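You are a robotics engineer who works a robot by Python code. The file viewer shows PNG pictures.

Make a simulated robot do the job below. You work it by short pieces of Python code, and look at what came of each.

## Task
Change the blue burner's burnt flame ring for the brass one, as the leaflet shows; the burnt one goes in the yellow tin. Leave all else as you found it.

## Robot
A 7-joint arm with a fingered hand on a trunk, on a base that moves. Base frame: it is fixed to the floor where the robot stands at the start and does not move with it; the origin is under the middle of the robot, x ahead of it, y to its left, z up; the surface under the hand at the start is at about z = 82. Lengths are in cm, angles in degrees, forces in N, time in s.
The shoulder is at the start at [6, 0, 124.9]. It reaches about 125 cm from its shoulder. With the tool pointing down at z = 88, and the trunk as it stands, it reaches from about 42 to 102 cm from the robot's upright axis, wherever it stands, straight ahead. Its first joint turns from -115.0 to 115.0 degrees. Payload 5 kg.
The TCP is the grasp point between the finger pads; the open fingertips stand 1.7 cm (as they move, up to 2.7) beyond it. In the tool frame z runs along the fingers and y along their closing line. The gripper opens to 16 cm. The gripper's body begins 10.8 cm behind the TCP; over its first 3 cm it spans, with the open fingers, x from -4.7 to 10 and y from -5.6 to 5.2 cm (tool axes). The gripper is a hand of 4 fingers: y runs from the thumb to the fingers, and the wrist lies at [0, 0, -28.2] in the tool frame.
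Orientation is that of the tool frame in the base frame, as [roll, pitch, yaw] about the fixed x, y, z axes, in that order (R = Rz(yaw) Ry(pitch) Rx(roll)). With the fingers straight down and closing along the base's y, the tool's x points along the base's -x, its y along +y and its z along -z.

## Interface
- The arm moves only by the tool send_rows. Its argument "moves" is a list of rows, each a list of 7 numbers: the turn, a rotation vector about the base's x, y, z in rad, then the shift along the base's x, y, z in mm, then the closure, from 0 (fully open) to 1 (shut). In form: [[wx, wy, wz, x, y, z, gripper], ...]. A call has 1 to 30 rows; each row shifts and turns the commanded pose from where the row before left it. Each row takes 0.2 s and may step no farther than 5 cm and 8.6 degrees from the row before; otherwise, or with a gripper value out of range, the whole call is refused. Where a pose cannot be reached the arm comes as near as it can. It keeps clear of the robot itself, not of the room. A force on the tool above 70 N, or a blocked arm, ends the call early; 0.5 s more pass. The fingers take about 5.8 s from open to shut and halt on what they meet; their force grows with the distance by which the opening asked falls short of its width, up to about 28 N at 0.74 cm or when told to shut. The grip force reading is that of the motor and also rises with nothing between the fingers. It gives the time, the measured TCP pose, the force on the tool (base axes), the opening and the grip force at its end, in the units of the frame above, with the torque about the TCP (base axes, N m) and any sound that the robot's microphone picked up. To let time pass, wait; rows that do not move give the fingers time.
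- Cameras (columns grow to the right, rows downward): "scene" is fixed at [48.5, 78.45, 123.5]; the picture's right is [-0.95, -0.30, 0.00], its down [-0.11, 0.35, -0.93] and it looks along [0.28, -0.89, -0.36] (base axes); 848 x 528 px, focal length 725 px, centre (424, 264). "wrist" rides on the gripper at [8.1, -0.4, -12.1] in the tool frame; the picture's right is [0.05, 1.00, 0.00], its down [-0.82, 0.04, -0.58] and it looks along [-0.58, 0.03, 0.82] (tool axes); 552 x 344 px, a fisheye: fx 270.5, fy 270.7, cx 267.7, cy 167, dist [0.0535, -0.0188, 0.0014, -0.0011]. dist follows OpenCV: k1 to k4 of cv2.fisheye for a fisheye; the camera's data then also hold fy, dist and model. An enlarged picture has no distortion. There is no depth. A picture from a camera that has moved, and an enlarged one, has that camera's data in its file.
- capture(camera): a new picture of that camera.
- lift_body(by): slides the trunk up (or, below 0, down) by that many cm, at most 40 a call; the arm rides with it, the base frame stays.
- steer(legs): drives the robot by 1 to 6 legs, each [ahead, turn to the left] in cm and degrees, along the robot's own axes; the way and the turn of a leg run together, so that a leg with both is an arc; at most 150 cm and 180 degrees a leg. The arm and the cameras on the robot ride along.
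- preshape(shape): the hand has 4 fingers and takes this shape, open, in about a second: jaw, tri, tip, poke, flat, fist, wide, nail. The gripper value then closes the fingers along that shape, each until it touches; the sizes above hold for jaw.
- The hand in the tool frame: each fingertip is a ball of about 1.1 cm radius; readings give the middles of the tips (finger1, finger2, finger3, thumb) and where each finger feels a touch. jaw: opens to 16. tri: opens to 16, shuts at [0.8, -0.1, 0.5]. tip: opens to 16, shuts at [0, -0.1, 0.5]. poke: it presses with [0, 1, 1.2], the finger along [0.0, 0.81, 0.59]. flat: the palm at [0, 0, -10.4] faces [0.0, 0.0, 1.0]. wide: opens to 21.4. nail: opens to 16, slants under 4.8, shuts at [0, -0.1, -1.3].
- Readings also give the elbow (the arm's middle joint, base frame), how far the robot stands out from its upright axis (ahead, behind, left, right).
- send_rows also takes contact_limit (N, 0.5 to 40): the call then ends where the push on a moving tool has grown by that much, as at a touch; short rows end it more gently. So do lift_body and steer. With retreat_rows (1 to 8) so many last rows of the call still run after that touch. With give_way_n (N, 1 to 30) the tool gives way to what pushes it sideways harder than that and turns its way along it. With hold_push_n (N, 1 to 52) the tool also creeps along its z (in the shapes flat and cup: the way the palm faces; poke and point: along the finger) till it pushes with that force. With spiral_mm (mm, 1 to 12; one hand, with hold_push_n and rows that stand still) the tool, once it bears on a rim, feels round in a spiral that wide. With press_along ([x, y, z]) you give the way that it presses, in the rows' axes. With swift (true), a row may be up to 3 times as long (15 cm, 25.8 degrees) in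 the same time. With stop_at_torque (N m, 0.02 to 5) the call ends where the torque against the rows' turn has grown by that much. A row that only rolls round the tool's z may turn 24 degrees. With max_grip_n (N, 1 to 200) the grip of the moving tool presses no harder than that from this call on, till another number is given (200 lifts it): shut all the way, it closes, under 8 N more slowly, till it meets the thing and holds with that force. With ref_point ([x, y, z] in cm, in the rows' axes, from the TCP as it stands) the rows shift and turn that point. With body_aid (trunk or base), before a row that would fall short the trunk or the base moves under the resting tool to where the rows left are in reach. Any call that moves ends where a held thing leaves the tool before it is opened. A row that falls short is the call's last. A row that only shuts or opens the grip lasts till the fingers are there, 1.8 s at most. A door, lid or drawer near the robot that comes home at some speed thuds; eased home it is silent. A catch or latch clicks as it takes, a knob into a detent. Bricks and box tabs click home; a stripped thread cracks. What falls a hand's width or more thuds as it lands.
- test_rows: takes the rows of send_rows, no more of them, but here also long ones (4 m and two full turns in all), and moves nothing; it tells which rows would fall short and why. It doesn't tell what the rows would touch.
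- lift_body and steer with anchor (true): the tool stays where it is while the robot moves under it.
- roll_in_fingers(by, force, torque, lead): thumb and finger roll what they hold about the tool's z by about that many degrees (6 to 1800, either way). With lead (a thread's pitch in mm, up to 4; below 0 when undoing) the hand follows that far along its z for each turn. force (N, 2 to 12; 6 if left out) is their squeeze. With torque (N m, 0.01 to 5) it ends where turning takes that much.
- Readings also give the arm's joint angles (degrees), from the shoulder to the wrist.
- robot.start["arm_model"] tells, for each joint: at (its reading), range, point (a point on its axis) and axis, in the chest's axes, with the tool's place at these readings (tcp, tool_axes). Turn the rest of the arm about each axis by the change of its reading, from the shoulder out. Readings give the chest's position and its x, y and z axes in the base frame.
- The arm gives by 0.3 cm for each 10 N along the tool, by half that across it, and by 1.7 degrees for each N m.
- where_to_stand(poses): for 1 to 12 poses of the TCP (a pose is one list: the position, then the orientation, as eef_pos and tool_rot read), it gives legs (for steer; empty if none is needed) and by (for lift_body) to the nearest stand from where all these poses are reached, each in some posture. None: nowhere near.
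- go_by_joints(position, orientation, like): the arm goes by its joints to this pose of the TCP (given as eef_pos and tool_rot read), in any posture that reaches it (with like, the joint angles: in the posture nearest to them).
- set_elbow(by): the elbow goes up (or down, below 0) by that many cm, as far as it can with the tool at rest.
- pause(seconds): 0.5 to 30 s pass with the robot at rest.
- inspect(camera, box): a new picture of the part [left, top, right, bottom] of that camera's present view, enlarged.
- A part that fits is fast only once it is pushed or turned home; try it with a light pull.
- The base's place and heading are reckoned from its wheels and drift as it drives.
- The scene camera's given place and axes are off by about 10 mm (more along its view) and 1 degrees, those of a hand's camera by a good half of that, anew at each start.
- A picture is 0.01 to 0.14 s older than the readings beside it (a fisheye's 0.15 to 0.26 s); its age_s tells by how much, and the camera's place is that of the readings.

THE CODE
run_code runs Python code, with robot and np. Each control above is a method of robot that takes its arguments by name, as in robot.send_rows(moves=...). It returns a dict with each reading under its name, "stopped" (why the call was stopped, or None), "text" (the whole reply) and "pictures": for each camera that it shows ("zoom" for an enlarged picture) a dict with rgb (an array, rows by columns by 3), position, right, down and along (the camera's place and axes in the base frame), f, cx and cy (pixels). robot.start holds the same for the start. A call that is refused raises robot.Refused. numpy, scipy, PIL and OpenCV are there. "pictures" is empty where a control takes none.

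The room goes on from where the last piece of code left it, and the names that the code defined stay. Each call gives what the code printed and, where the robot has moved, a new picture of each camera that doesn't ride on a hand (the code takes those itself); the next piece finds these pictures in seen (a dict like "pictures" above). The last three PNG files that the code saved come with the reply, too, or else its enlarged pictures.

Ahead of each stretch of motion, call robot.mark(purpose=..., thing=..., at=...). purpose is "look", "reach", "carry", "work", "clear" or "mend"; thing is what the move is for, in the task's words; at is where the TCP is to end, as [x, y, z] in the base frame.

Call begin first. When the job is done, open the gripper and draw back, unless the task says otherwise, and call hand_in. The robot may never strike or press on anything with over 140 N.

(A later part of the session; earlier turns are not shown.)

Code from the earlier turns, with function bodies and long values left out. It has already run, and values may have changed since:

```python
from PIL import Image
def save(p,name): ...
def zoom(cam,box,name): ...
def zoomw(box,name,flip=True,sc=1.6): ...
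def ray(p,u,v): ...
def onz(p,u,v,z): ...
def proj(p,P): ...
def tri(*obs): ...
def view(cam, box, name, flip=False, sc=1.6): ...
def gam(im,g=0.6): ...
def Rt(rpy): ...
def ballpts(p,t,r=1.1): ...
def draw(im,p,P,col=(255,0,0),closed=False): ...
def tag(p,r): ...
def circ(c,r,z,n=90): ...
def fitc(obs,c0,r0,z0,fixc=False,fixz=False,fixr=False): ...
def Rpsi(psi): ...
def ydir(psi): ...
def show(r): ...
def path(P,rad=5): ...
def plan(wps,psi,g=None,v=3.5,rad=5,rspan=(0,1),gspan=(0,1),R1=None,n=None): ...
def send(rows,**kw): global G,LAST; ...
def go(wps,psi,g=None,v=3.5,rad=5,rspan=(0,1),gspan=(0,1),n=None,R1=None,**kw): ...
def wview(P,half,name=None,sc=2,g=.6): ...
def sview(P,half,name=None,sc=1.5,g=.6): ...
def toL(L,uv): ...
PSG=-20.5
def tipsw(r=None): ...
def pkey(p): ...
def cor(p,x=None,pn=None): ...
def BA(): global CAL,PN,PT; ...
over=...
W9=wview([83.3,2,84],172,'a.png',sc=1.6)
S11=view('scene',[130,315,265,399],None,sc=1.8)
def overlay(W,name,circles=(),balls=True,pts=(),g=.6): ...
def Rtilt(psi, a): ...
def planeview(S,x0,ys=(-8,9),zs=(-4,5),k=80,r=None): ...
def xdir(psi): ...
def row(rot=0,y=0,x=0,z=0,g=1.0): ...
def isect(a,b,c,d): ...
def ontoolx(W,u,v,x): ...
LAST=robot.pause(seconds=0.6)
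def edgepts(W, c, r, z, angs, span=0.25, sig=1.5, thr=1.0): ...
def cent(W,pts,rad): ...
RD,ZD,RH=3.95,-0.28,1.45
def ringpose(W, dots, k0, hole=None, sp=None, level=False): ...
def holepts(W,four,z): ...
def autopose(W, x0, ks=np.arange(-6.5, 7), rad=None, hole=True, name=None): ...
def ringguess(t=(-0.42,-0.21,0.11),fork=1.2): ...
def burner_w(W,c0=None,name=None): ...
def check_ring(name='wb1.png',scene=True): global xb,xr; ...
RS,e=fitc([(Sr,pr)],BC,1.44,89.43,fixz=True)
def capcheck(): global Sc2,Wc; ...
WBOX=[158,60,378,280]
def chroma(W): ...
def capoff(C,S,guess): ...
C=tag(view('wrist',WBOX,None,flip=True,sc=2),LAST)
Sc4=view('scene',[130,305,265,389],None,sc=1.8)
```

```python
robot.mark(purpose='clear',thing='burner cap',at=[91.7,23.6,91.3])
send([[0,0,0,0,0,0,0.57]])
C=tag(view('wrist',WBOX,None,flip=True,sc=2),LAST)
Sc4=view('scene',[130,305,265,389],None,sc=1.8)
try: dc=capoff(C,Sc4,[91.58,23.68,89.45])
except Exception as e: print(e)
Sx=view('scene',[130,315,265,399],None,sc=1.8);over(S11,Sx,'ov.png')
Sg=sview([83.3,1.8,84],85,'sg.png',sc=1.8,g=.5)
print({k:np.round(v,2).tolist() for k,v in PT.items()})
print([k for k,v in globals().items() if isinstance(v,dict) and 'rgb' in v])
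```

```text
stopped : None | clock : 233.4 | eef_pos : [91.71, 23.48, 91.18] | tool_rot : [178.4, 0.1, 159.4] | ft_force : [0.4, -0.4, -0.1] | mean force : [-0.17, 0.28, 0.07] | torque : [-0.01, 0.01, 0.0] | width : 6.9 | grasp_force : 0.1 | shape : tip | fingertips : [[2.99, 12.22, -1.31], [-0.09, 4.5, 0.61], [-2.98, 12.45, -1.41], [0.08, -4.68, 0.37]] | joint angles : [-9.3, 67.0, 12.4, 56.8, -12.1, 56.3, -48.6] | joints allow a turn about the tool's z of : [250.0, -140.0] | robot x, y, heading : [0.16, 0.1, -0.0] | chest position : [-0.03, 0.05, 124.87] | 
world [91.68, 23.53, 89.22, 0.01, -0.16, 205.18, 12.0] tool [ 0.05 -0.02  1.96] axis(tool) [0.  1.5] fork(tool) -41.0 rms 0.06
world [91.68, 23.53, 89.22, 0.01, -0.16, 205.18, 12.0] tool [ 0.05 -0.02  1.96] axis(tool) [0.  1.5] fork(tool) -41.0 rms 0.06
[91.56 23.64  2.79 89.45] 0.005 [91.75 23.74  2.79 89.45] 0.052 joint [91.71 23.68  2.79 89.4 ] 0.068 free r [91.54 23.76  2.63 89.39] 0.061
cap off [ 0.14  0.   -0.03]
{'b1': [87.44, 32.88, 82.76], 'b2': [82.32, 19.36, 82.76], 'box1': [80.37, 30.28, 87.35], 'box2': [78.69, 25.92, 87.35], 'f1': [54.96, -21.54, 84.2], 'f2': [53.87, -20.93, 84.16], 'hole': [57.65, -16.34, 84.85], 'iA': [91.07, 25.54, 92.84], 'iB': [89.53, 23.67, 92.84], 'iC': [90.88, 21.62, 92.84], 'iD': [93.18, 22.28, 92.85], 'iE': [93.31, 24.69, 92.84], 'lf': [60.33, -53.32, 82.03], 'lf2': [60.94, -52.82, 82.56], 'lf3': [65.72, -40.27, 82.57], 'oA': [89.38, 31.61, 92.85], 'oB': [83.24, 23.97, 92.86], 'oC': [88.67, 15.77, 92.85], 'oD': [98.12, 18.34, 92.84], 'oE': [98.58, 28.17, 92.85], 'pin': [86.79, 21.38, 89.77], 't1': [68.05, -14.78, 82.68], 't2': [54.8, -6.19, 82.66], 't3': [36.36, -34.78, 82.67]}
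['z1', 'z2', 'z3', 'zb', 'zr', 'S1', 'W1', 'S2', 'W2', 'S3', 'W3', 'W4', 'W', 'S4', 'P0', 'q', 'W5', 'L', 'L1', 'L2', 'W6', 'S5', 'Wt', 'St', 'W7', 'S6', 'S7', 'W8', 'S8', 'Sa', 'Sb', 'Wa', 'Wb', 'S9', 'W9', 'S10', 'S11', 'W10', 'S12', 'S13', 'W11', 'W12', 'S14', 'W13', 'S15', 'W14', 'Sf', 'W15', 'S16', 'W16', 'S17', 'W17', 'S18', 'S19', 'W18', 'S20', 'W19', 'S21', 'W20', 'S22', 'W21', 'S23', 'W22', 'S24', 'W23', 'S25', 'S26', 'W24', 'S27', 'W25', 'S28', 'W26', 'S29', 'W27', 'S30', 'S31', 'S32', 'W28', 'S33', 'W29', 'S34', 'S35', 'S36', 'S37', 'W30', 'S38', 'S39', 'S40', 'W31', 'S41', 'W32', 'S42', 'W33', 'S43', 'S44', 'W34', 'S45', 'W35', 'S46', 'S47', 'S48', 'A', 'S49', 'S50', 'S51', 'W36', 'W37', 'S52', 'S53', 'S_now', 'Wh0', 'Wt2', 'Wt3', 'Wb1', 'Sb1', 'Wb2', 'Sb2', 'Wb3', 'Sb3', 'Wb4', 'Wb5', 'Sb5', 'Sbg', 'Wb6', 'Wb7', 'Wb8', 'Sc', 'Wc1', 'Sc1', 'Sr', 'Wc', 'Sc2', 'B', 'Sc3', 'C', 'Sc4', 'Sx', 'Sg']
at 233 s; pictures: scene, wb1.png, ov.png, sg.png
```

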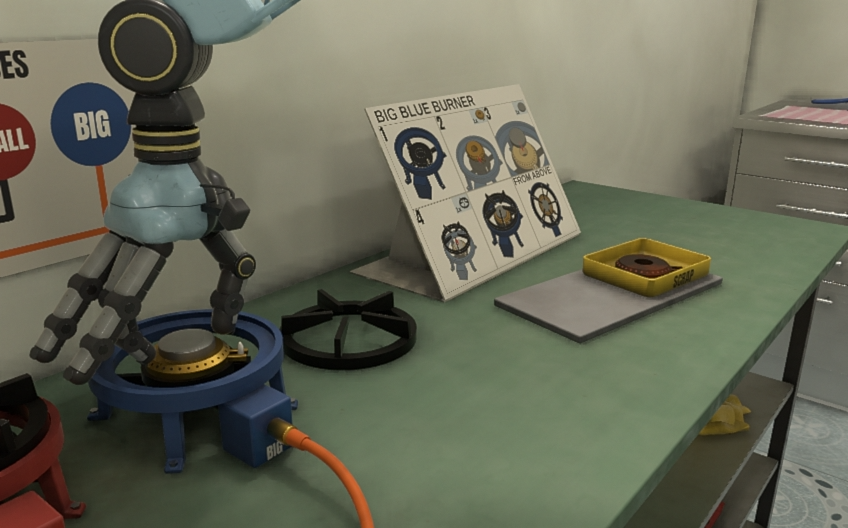

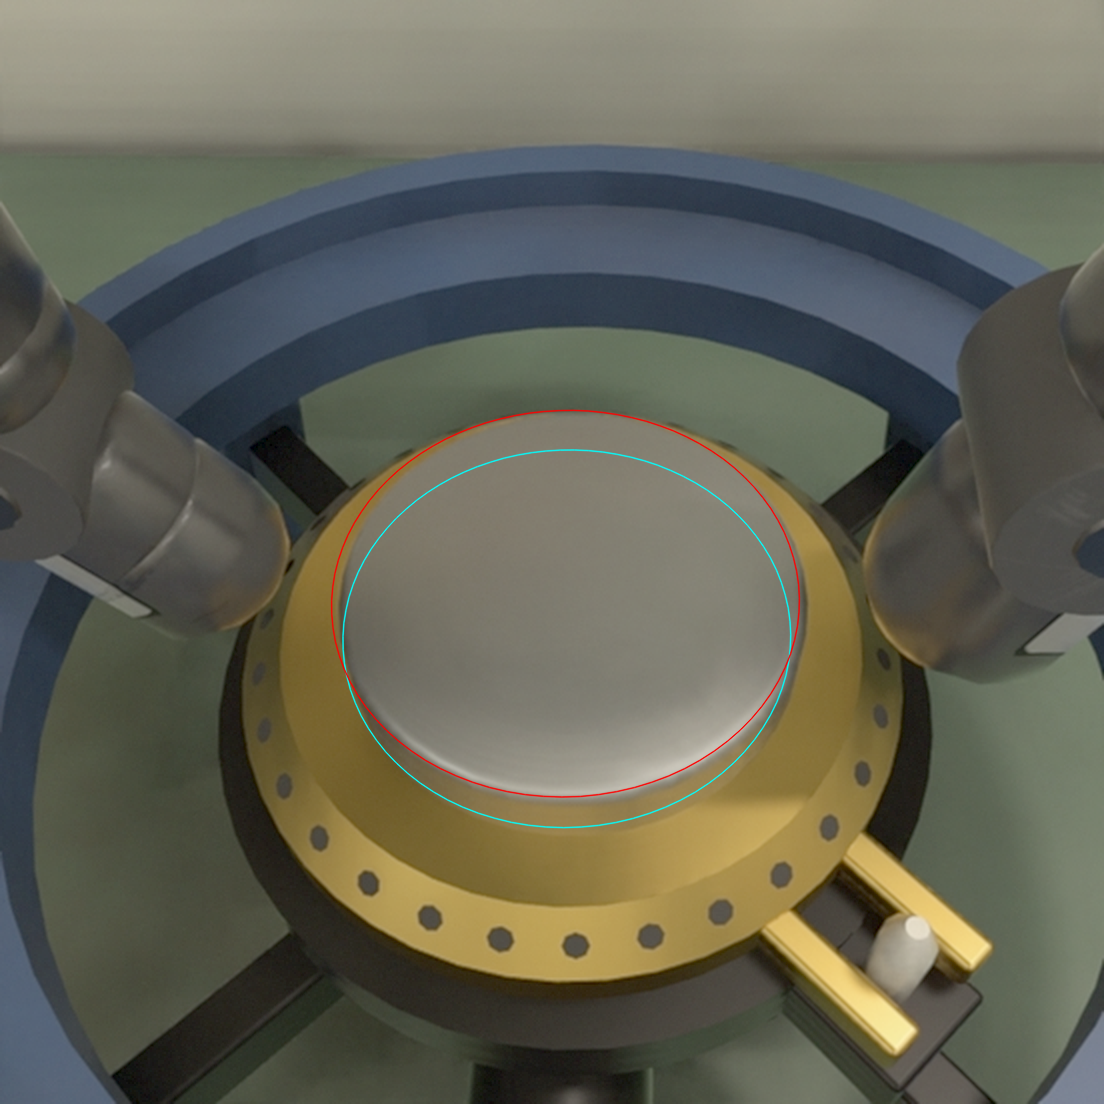

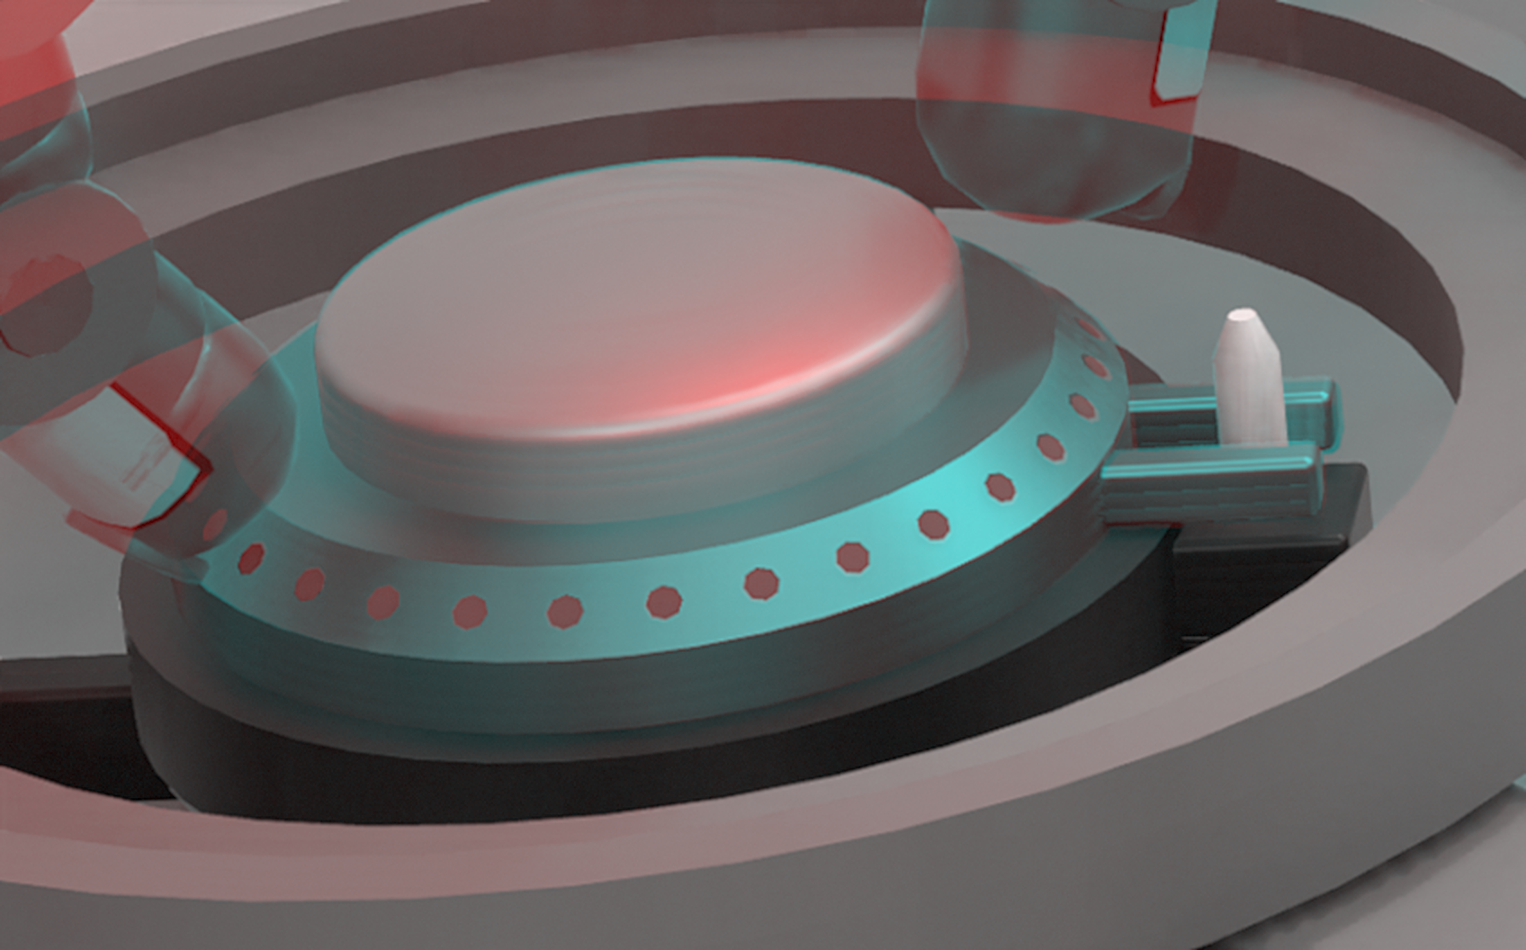

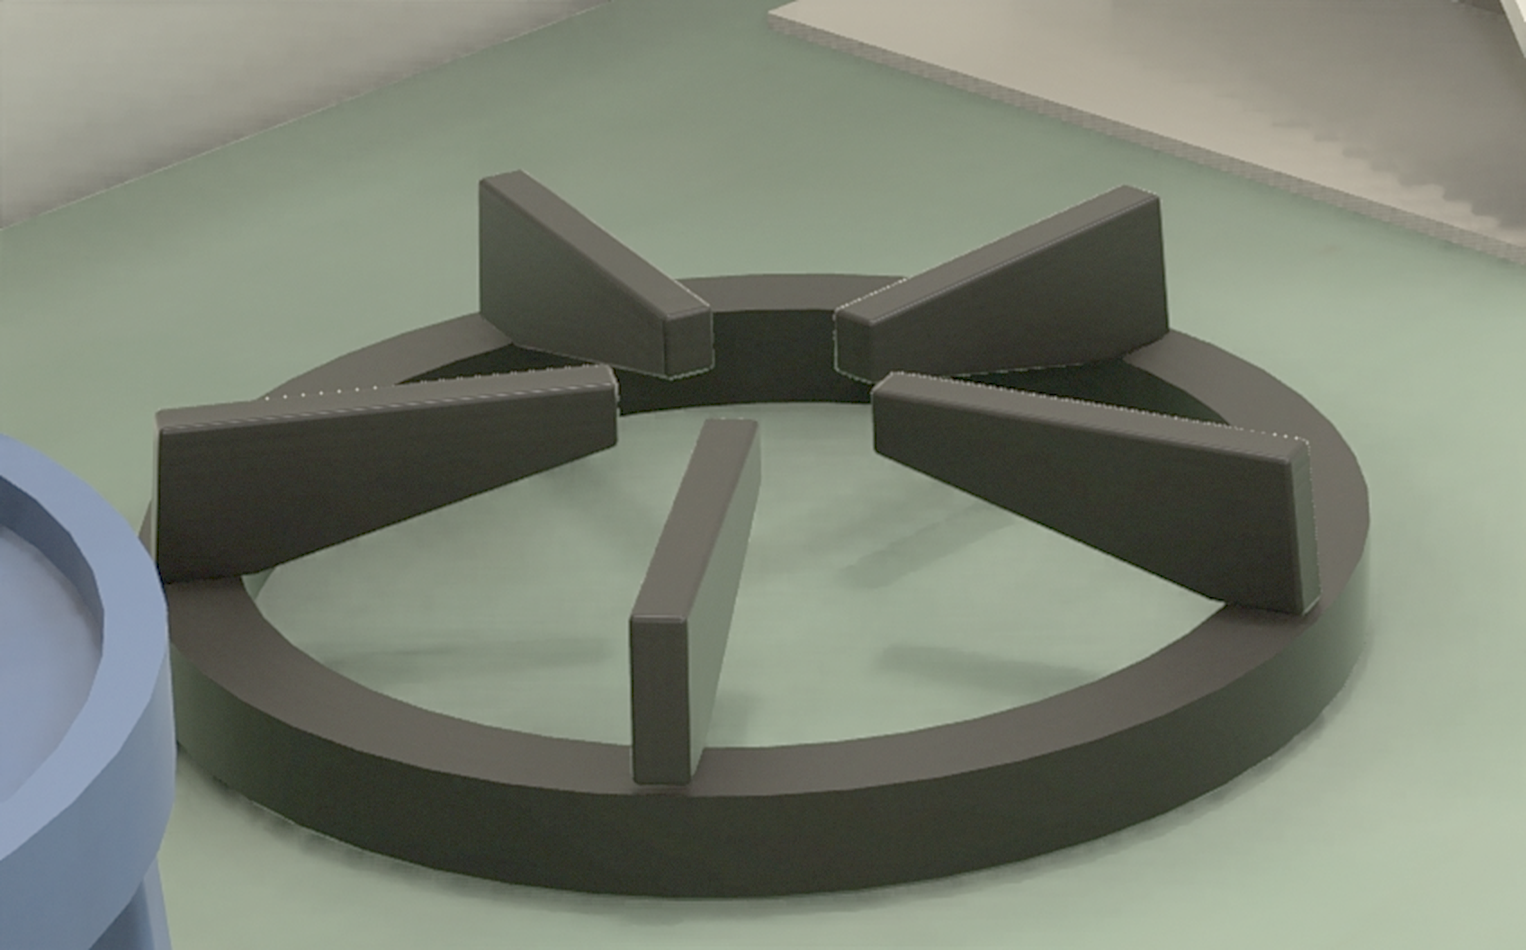

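```python
oS={'A':(658,618),'B':(1298,450),'C':(1143,191),'D':(500,176),'E':(160,421)}
for z in (85.7,85.85,86.0):
    P=np.array([onz(cor(Sg),*oS[k],z) for k in 'ABCDE']);c=P.mean(0);d=P-c
    print(z,c,np.round(np.hypot(d[:,0],d[:,1]),2),np.round(np.degrees(np.arctan2(d[:,1],d[:,0])),1))
for k in ['W3','W4','W5','W6','W7','W8','W9','W10']:
    w=globals()[k];print(k,w.get('tp'),w['rgb'].shape)
for k,n in (('W7','a.png'),('W8','b.png'),('W9','c.png')):
    Image.fromarray(gam(globals()[k]['rgb'],.55)).save(n)
```

```text
85.7 [83.45  1.73 85.7 ] [8.34 8.39 8.34 8.36 8.37] [ 105.3  177.3 -111.   -38.5   32.9]
85.85 [83.31  2.05 85.85] [8.31 8.36 8.31 8.33 8.34] [ 105.3  177.3 -111.   -38.5   32.9]
86.0 [83.16  2.36 86.  ] [8.27 8.32 8.27 8.29 8.31] [ 105.3  177.3 -111.   -38.5   32.9]
W3 [ 63.61   9.1  111.09] (773, 773, 3)
W4 [ 63.61   9.1  111.09] (773, 773, 3)
W5 [ 90.76  22.29 100.14] (1214, 1214, 3)
W6 [91.34 22.24 92.84] (1104, 1104, 3)
W7 [91.06 22.1  92.29] (883, 883, 3)
W8 [91.2  22.01 96.59] (883, 883, 3)
W9 [82.79  0.34 85.56] (883, 883, 3)
W10 [91.5 23.6 92.9] (1104, 1104, 3)
at 233 s; pictures: a.png, b.png, c.png
```

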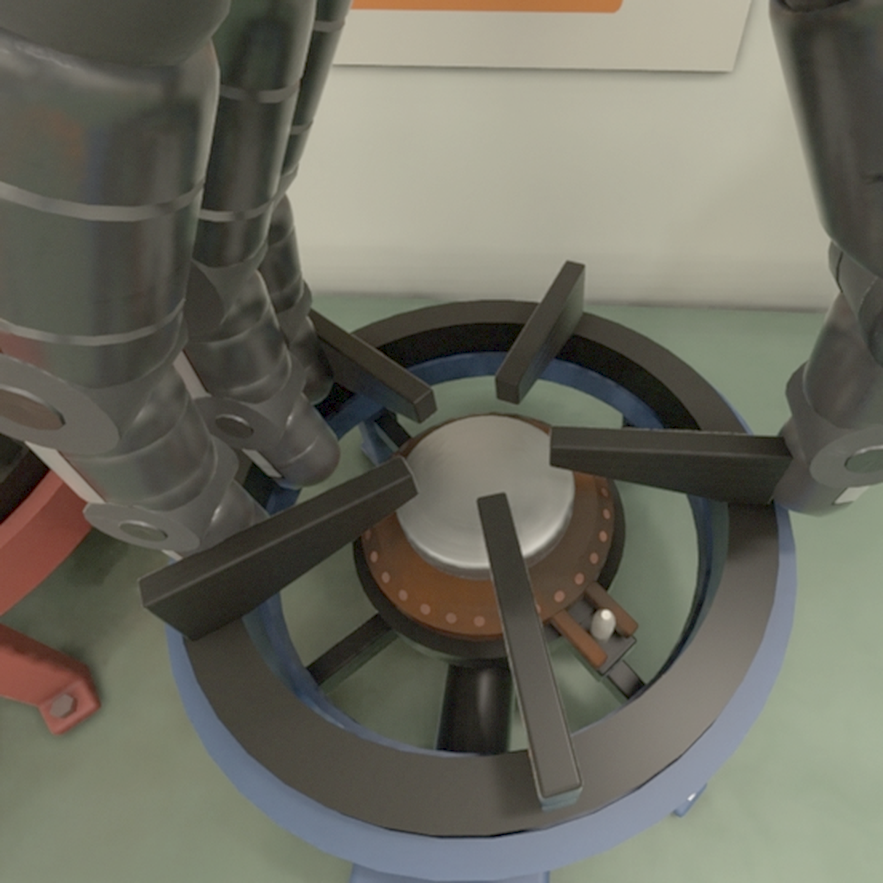

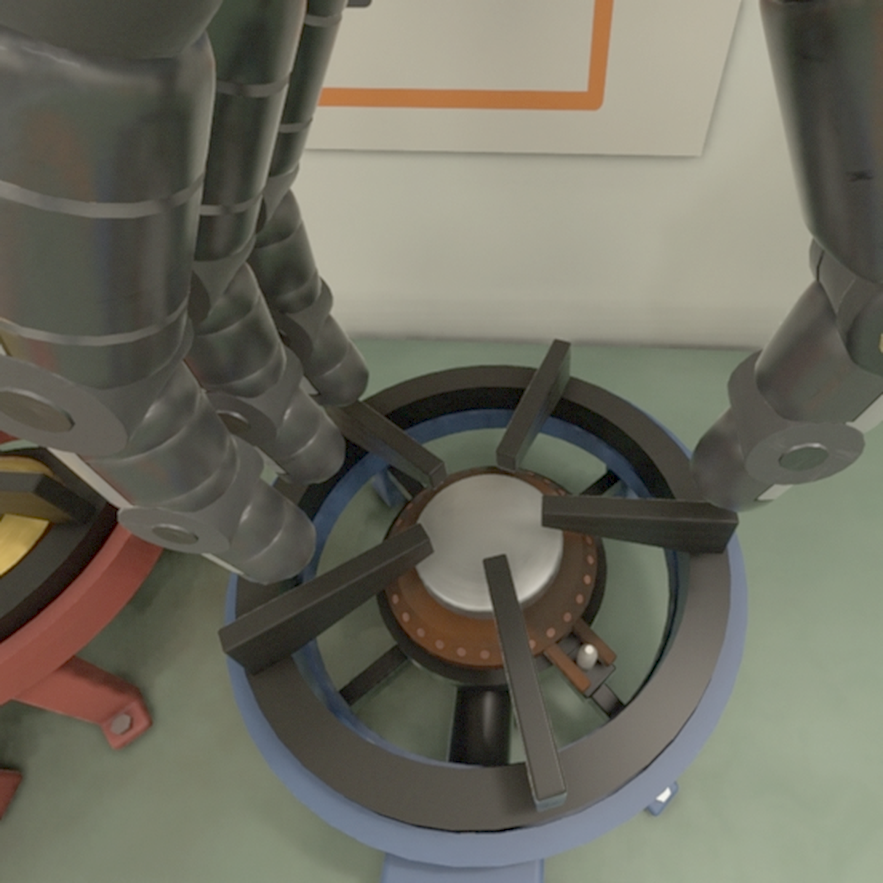

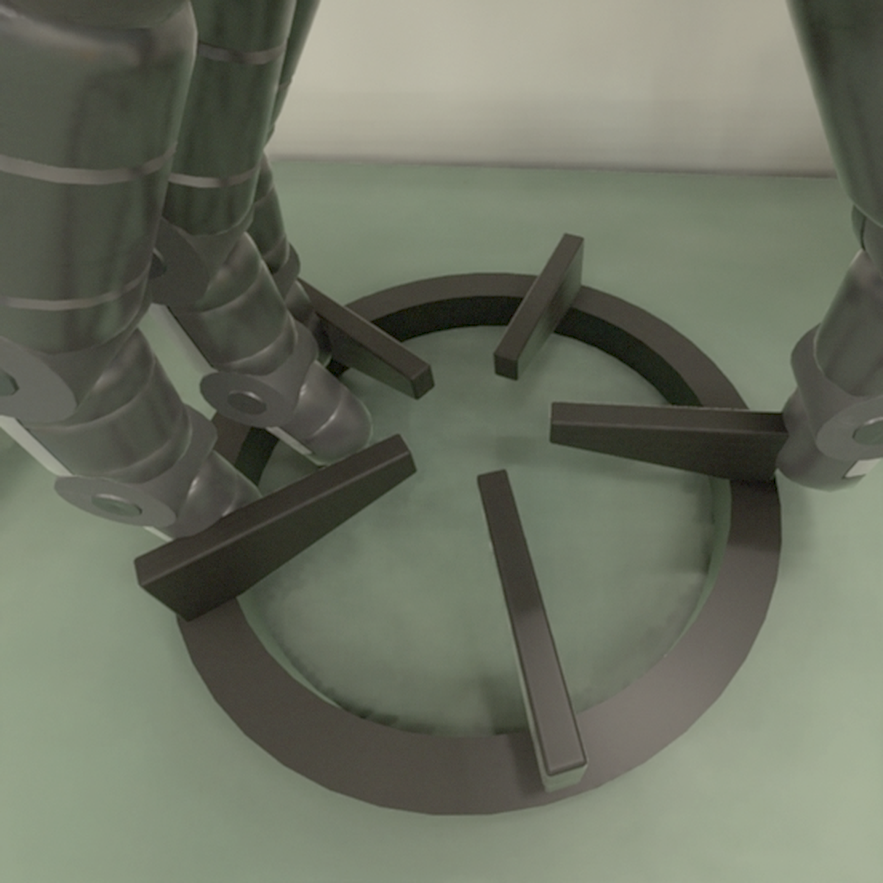

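```python
T6=np.array([82.79,0.36,85.55])
robot.mark(purpose='reach',thing='pan support',at=[float(x) for x in T6])
p=LAST['eef_pos']
rows=plan([[p[0],p[1],95.5],[T6[0],T6[1],94.5],[T6[0],T6[1],89.8]],PSG,g=0.0,R1=Rpsi(-20.8),rad=2.5,gspan=(0.08,0.9),n=18)
t=robot.test_rows(moves=rows)['text'];print(t)
if 'every row' in t:
    send(rows)
    LAST=robot.preshape(shape='jaw');G=0.0;show(LAST)
    GBOX=[96,0,440,344]
    Wg1=tag(view('wrist',GBOX,None,flip=True,sc=2.4),LAST)
    GS=np.array([83.36,1.93,85.8])
    PR=lambda c,a0=-110.8,r=8.34:np.array([[c[0]+r*np.cos(a),c[1]+r*np.sin(a),c[2]] for a in np.radians(a0+72*np.arange(5))])
    overlay(Wg1,'wb1.png',pts=np.r_[PR(GS),PR(GS,r=2.05)],g=.5)
    Sg1=sview([83.3,1.8,86],95,'sg.png',sc=1.5,g=.5)
```

```text
every row is in reach
fingertips at the last pose, as now bent (base frame): [[84.3, 13.0, 91.1], [84.3, 4.6, 89.2], [89.9, 11.0, 91.2], [81.1, -4.0, 89.4]]
stopped : None | clock : 237.5 | eef_pos : [82.83, 0.43, 89.84] | tool_rot : [179.9, -0.4, 159.4] | ft_force : [-0.6, 0.1, -0.5] | torque : [0.01, 0.01, 0.0] | width : 15.91 | grasp_force : 0.0 | shape : tip | fingertips : [[2.96, 12.53, -1.47], [0.04, 9.11, 0.68], [-2.94, 12.34, -1.47], [0.01, -9.0, 0.55]] | joint angles : [7.1, 55.7, 11.5, 84.0, -13.9, 41.9, -59.5] | joints allow a turn about the tool's z of : [280.0, -140.0] | robot x, y, heading : [0.16, 0.1, -0.0] | chest position : [-0.04, 0.04, 124.87] | 
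stopped : None | clock : 238.4 | eef_pos : [82.83, 0.44, 89.79] | tool_rot : [179.9, -0.4, 159.4] | ft_force : [0.2, 0.1, -0.2] | torque : [0.01, 0.02, 0.0] | width : 15.96 | grasp_force : 0.0 | shape : jaw | fingertips : [[3.01, 9.09, 0.55], [-0.02, 8.98, 0.65], [-2.95, 9.11, 0.66], [0.01, -9.25, 0.58]] | joint angles : [7.1, 55.7, 11.5, 84.1, -13.9, 41.9, -59.5] | robot x, y, heading : [0.16, 0.1, -0.0] | chest position : [-0.03, 0.04, 124.87] |
at 238 s; pictures: scene, wb1.png, sg.png
```

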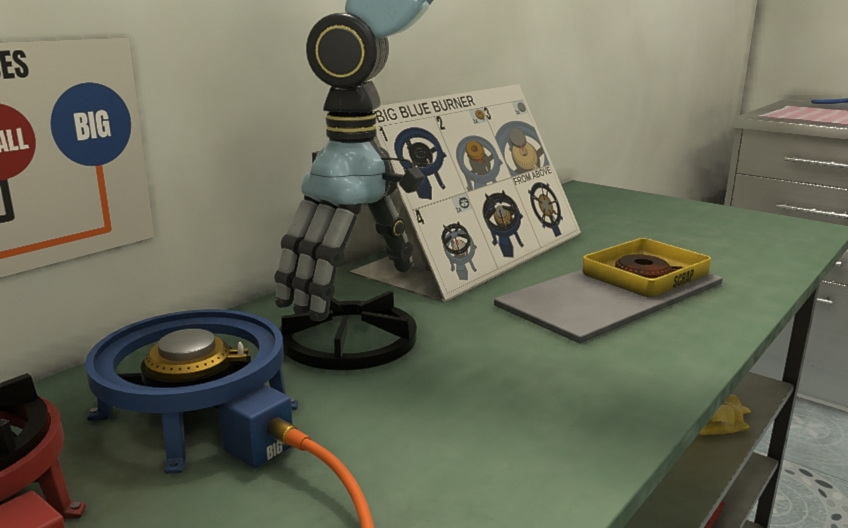

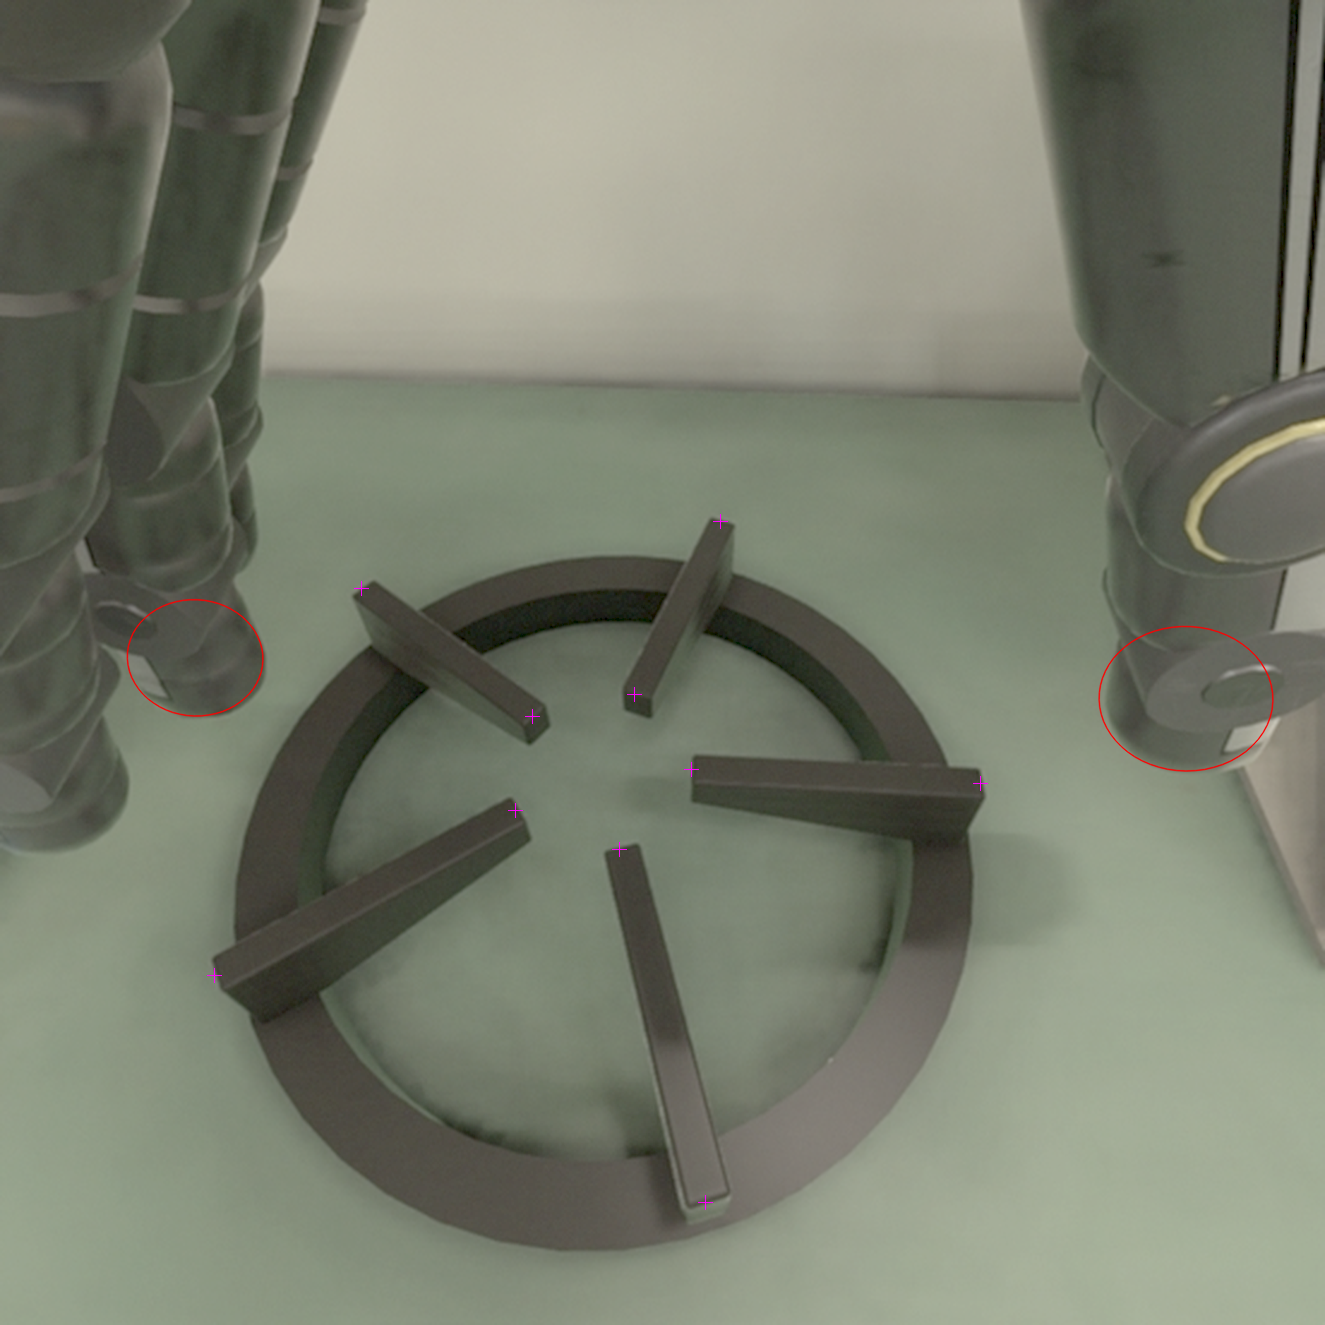

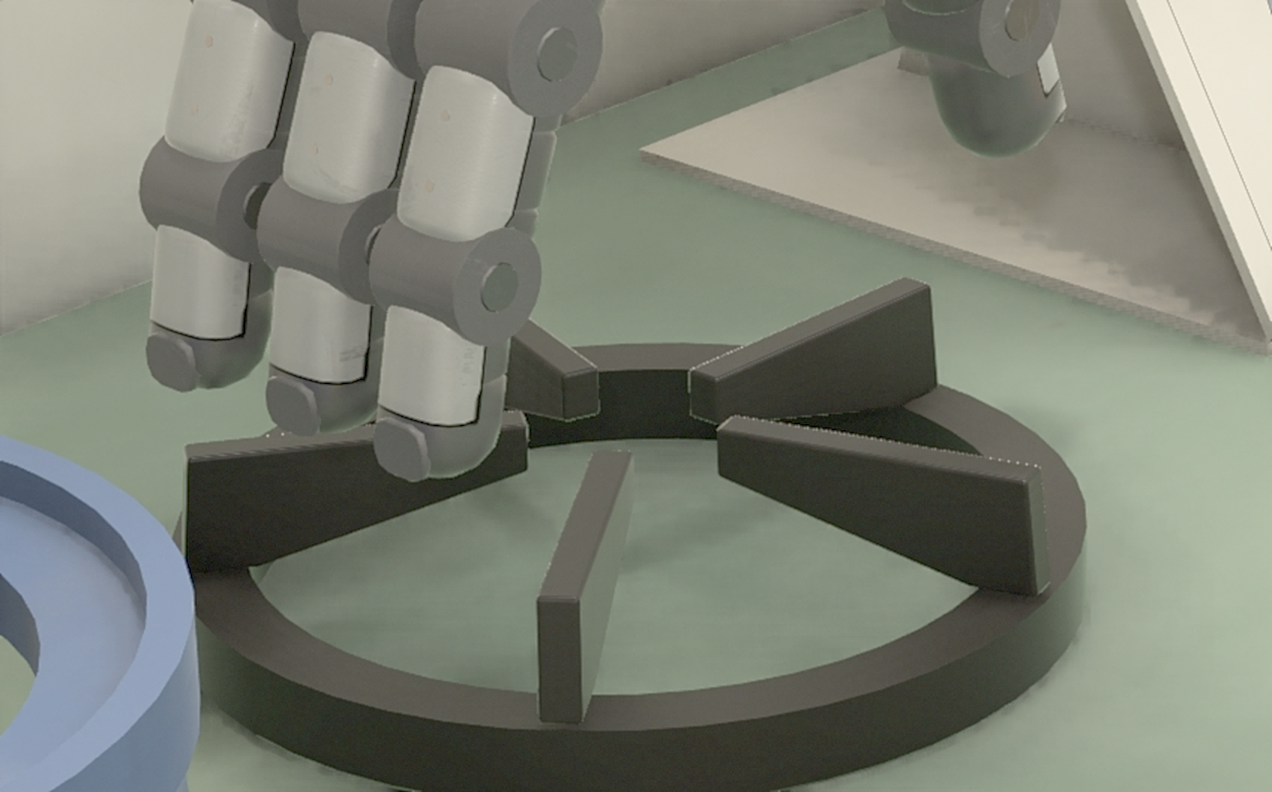

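```python
T6=GS-1.6*ydir(-20.8);T6[2]=85.57
go([T6],PSG,g=0.035,R1=Rpsi(-20.8),n=7,contact_limit=6)
Wg2=tag(view('wrist',GBOX,None,flip=True,sc=2.4),LAST)
overlay(Wg2,'wb1.png',pts=np.r_[PR(GS),PR(GS,r=2.05)],g=.5)
print(W9['f'],W9['cx'],W9['cy'],W9['tR'].T@W9['along'],Wg2['tR'].T@Wg2['along'])
```

```text
stopped : None | clock : 240.8 | eef_pos : [82.77, 0.4, 85.56] | tool_rot : [-179.8, -0.1, 158.9] | ft_force : [-0.4, -0.5, -0.6] | torque : [0.03, 0.0, 0.0] | width : 15.39 | grasp_force : 0.1 | shape : jaw | fingertips : [[3.0, 8.81, 0.63], [-0.08, 8.82, 0.62], [-3.02, 8.71, 0.69], [0.03, -8.92, 0.36]] | joint angles : [6.3, 59.1, 10.4, 83.2, -14.6, 39.2, -58.4] | joints allow a turn about the tool's z of : [280.0, -140.0] | robot x, y, heading : [0.16, 0.1, -0.0] | chest position : [-0.04, 0.04, 124.87] | 
521.4399999999999 527.82 433.42 [-0.58  0.03  0.82] [-0.58  0.03  0.82]
at 241 s; pictures: scene, wb1.png
```

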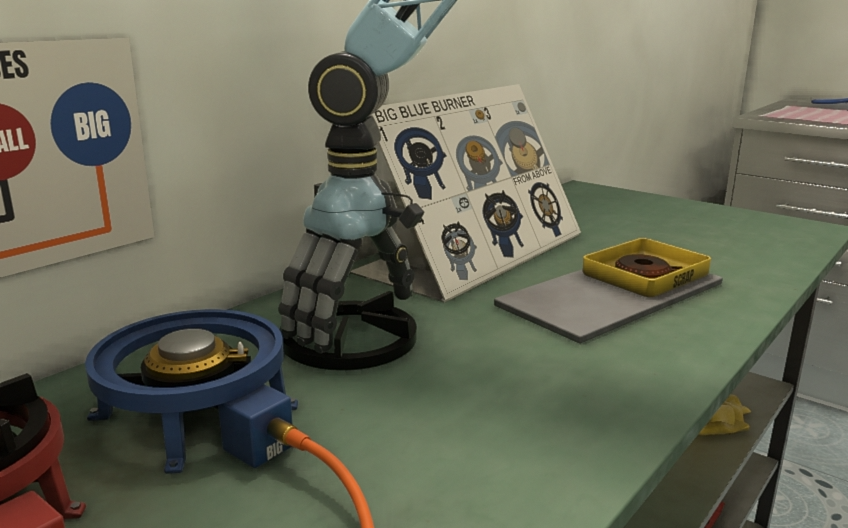

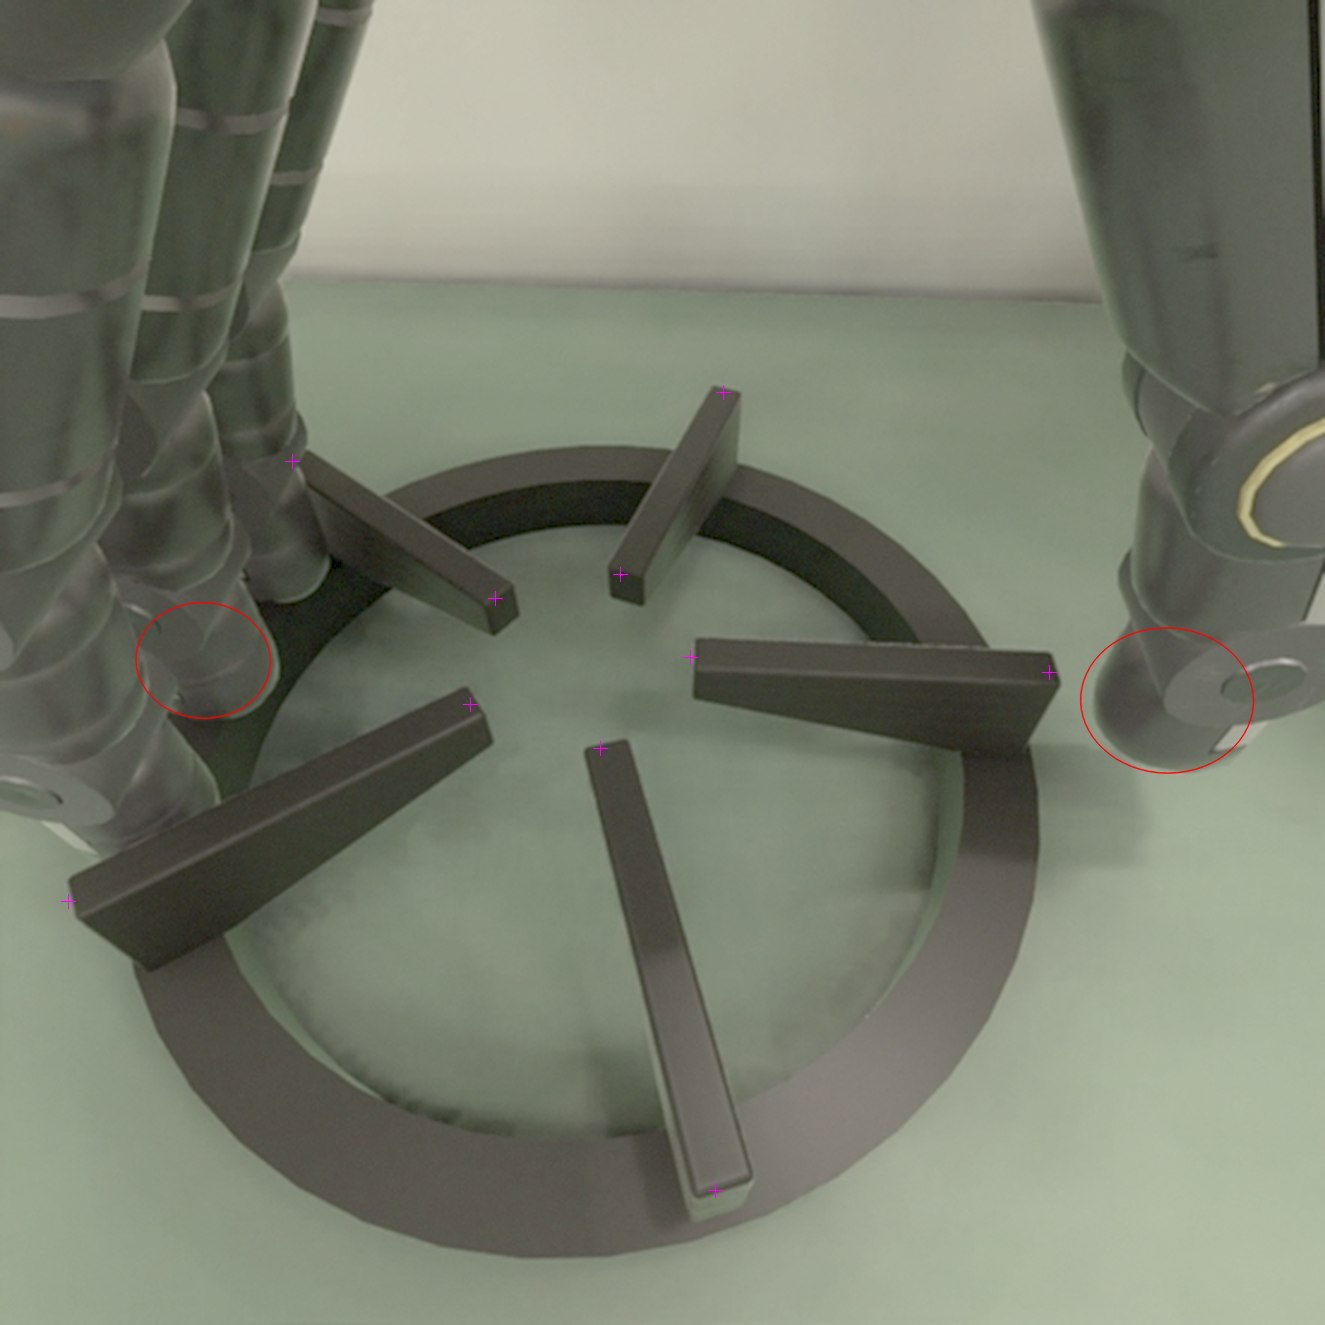

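```python
send([[0,0,0,0,0,0,0.3]]*5)
Wg3=tag(view('wrist',GBOX,None,flip=True,sc=2.4),LAST)
overlay(Wg3,'wb1.png',pts=np.r_[PR(GS),PR(GS,r=2.05)],g=.5)
```

```text
stopped : None | clock : 242.9 | eef_pos : [82.75, 0.35, 85.59] | tool_rot : [-179.5, 0.1, 159.0] | ft_force : [-0.6, 1.1, 0.0] | mean force : [-0.09, 0.71, 0.58] | torque : [-0.46, 0.16, -0.03] | width : 12.61 | grasp_force : 28.3 | shape : jaw | fingertips : [[2.93, 7.83, 0.57], [-0.03, 5.84, 0.79], [-3.01, 8.04, 0.57], [0.03, -7.7, 0.58]] | touch : [[3.58, 7.44, 0.58], None, [-3.71, 7.54, 0.42], [0.02, -6.77, 0.36]] | joint angles : [6.1, 59.1, 10.2, 83.1, -14.7, 39.4, -58.3] | joints allow a turn about the tool's z of : [280.0, -140.0] | robot x, y, heading : [0.16, 0.1, -0.0] | chest position : [-0.04, 0.04, 124.87] |
at 243 s; pictures: scene, wb1.png
```

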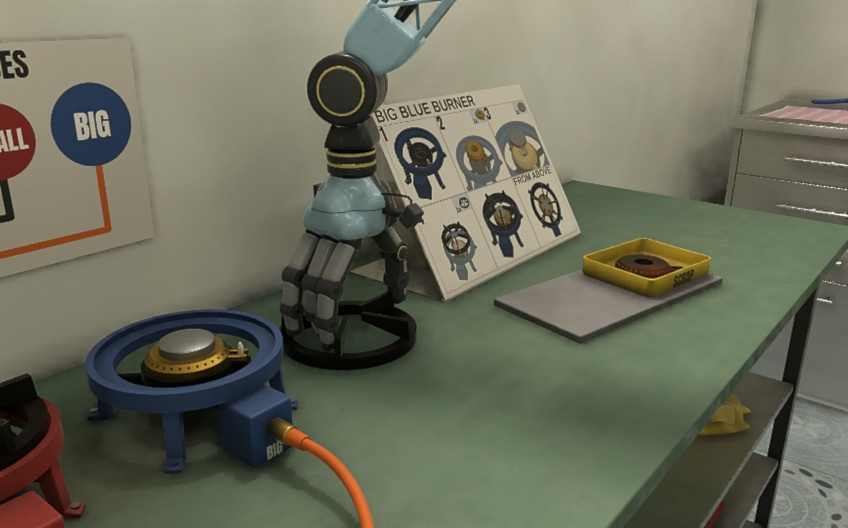

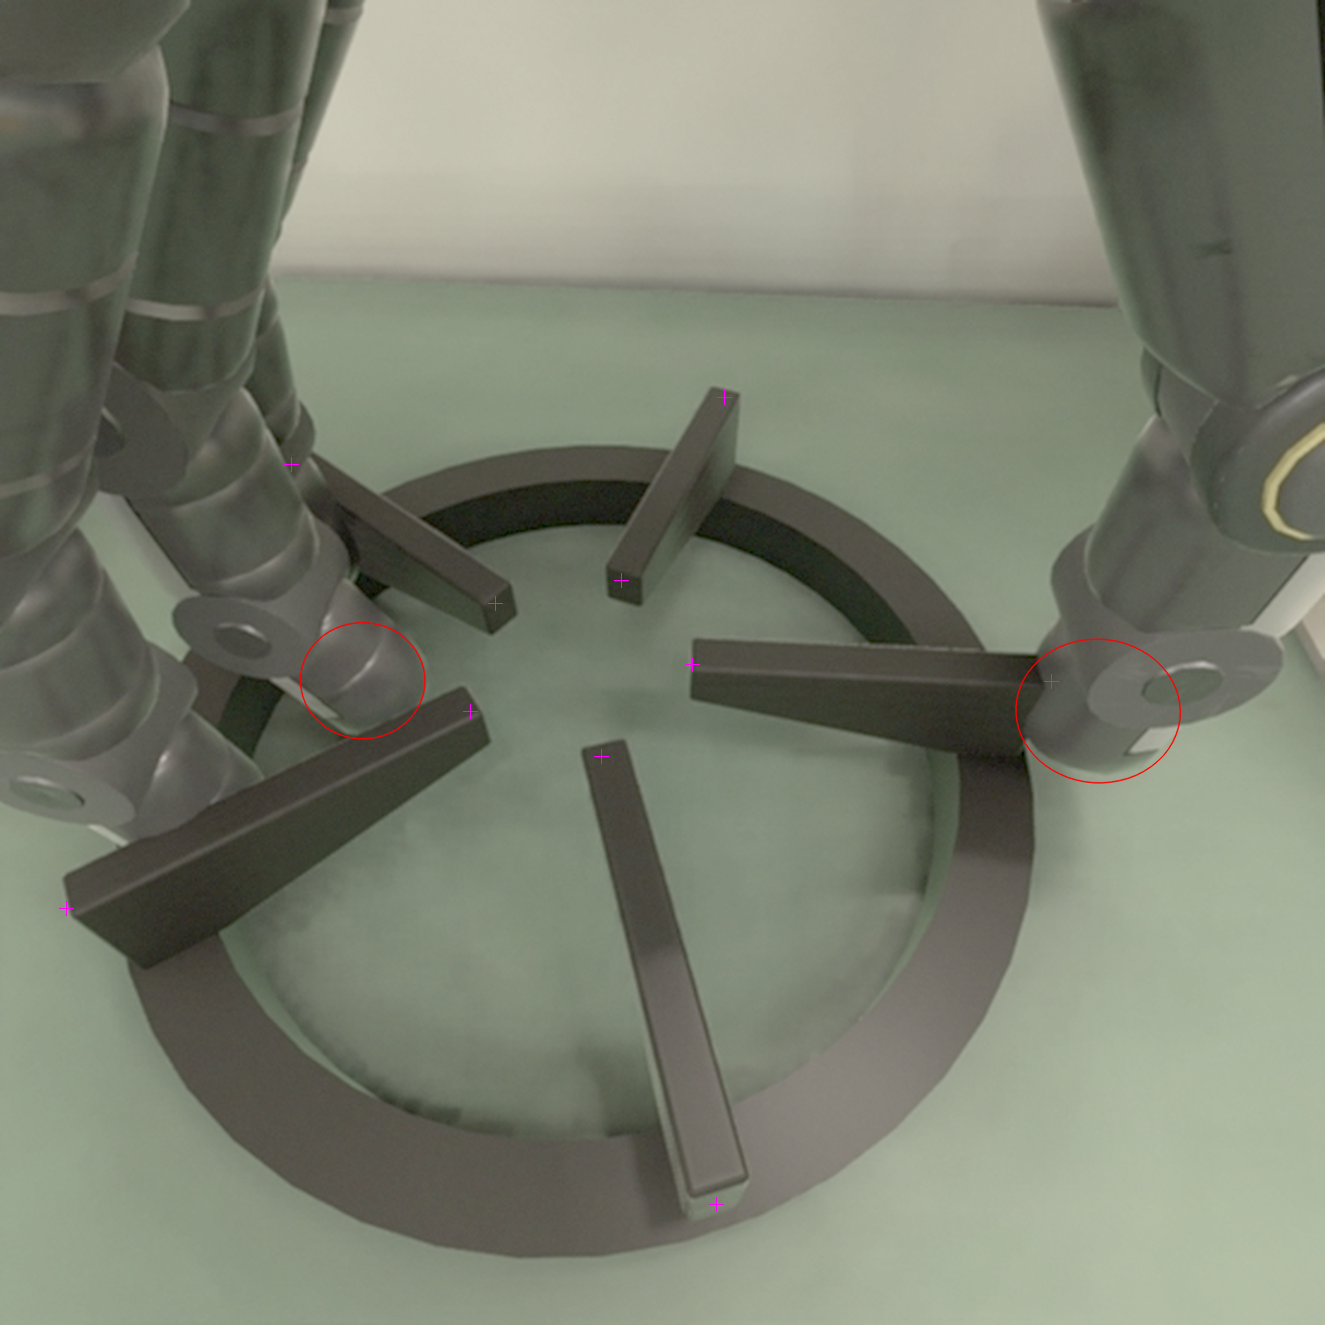

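```python
robot.mark(purpose='carry',thing='pan support',at=[91.05,22.05,92.65])
send([[0,0,0,0,0,z,0.3] for z in (0,0,1,1.5,2,2.5,3,3,2)])
Wg4=tag(view('wrist',GBOX,None,flip=True,sc=2.4),LAST)
over(Wg3,Wg4,'ov.png')
Sg2=sview([83.3,1.8,86],95,'sg.png',sc=1.5,g=.5)
```

```text
stopped : None | clock : 245.3 | eef_pos : [82.69, 0.4, 86.94] | tool_rot : [-179.8, 0.0, 158.9] | ft_force : [-0.5, 0.2, -11.4] | torque : [-0.16, 0.04, 0.0] | width : 12.58 | grasp_force : 28.1 | shape : jaw | fingertips : [[2.93, 7.83, 0.57], [-0.03, 5.84, 0.79], [-3.01, 8.04, 0.57], [0.03, -7.7, 0.58]] | touch : [[3.55, 7.34, 0.63], None, [-3.69, 7.52, 0.33], [0.0, -6.67, 0.4]] | joint angles : [6.5, 57.8, 10.7, 83.8, -14.4, 39.8, -58.6] | joints allow a turn about the tool's z of : [280.0, -140.0] | robot x, y, heading : [0.16, 0.1, -0.0] | chest position : [0.15, -0.04, 124.92] |
at 245 s; pictures: scene, ov.png, sg.png
```

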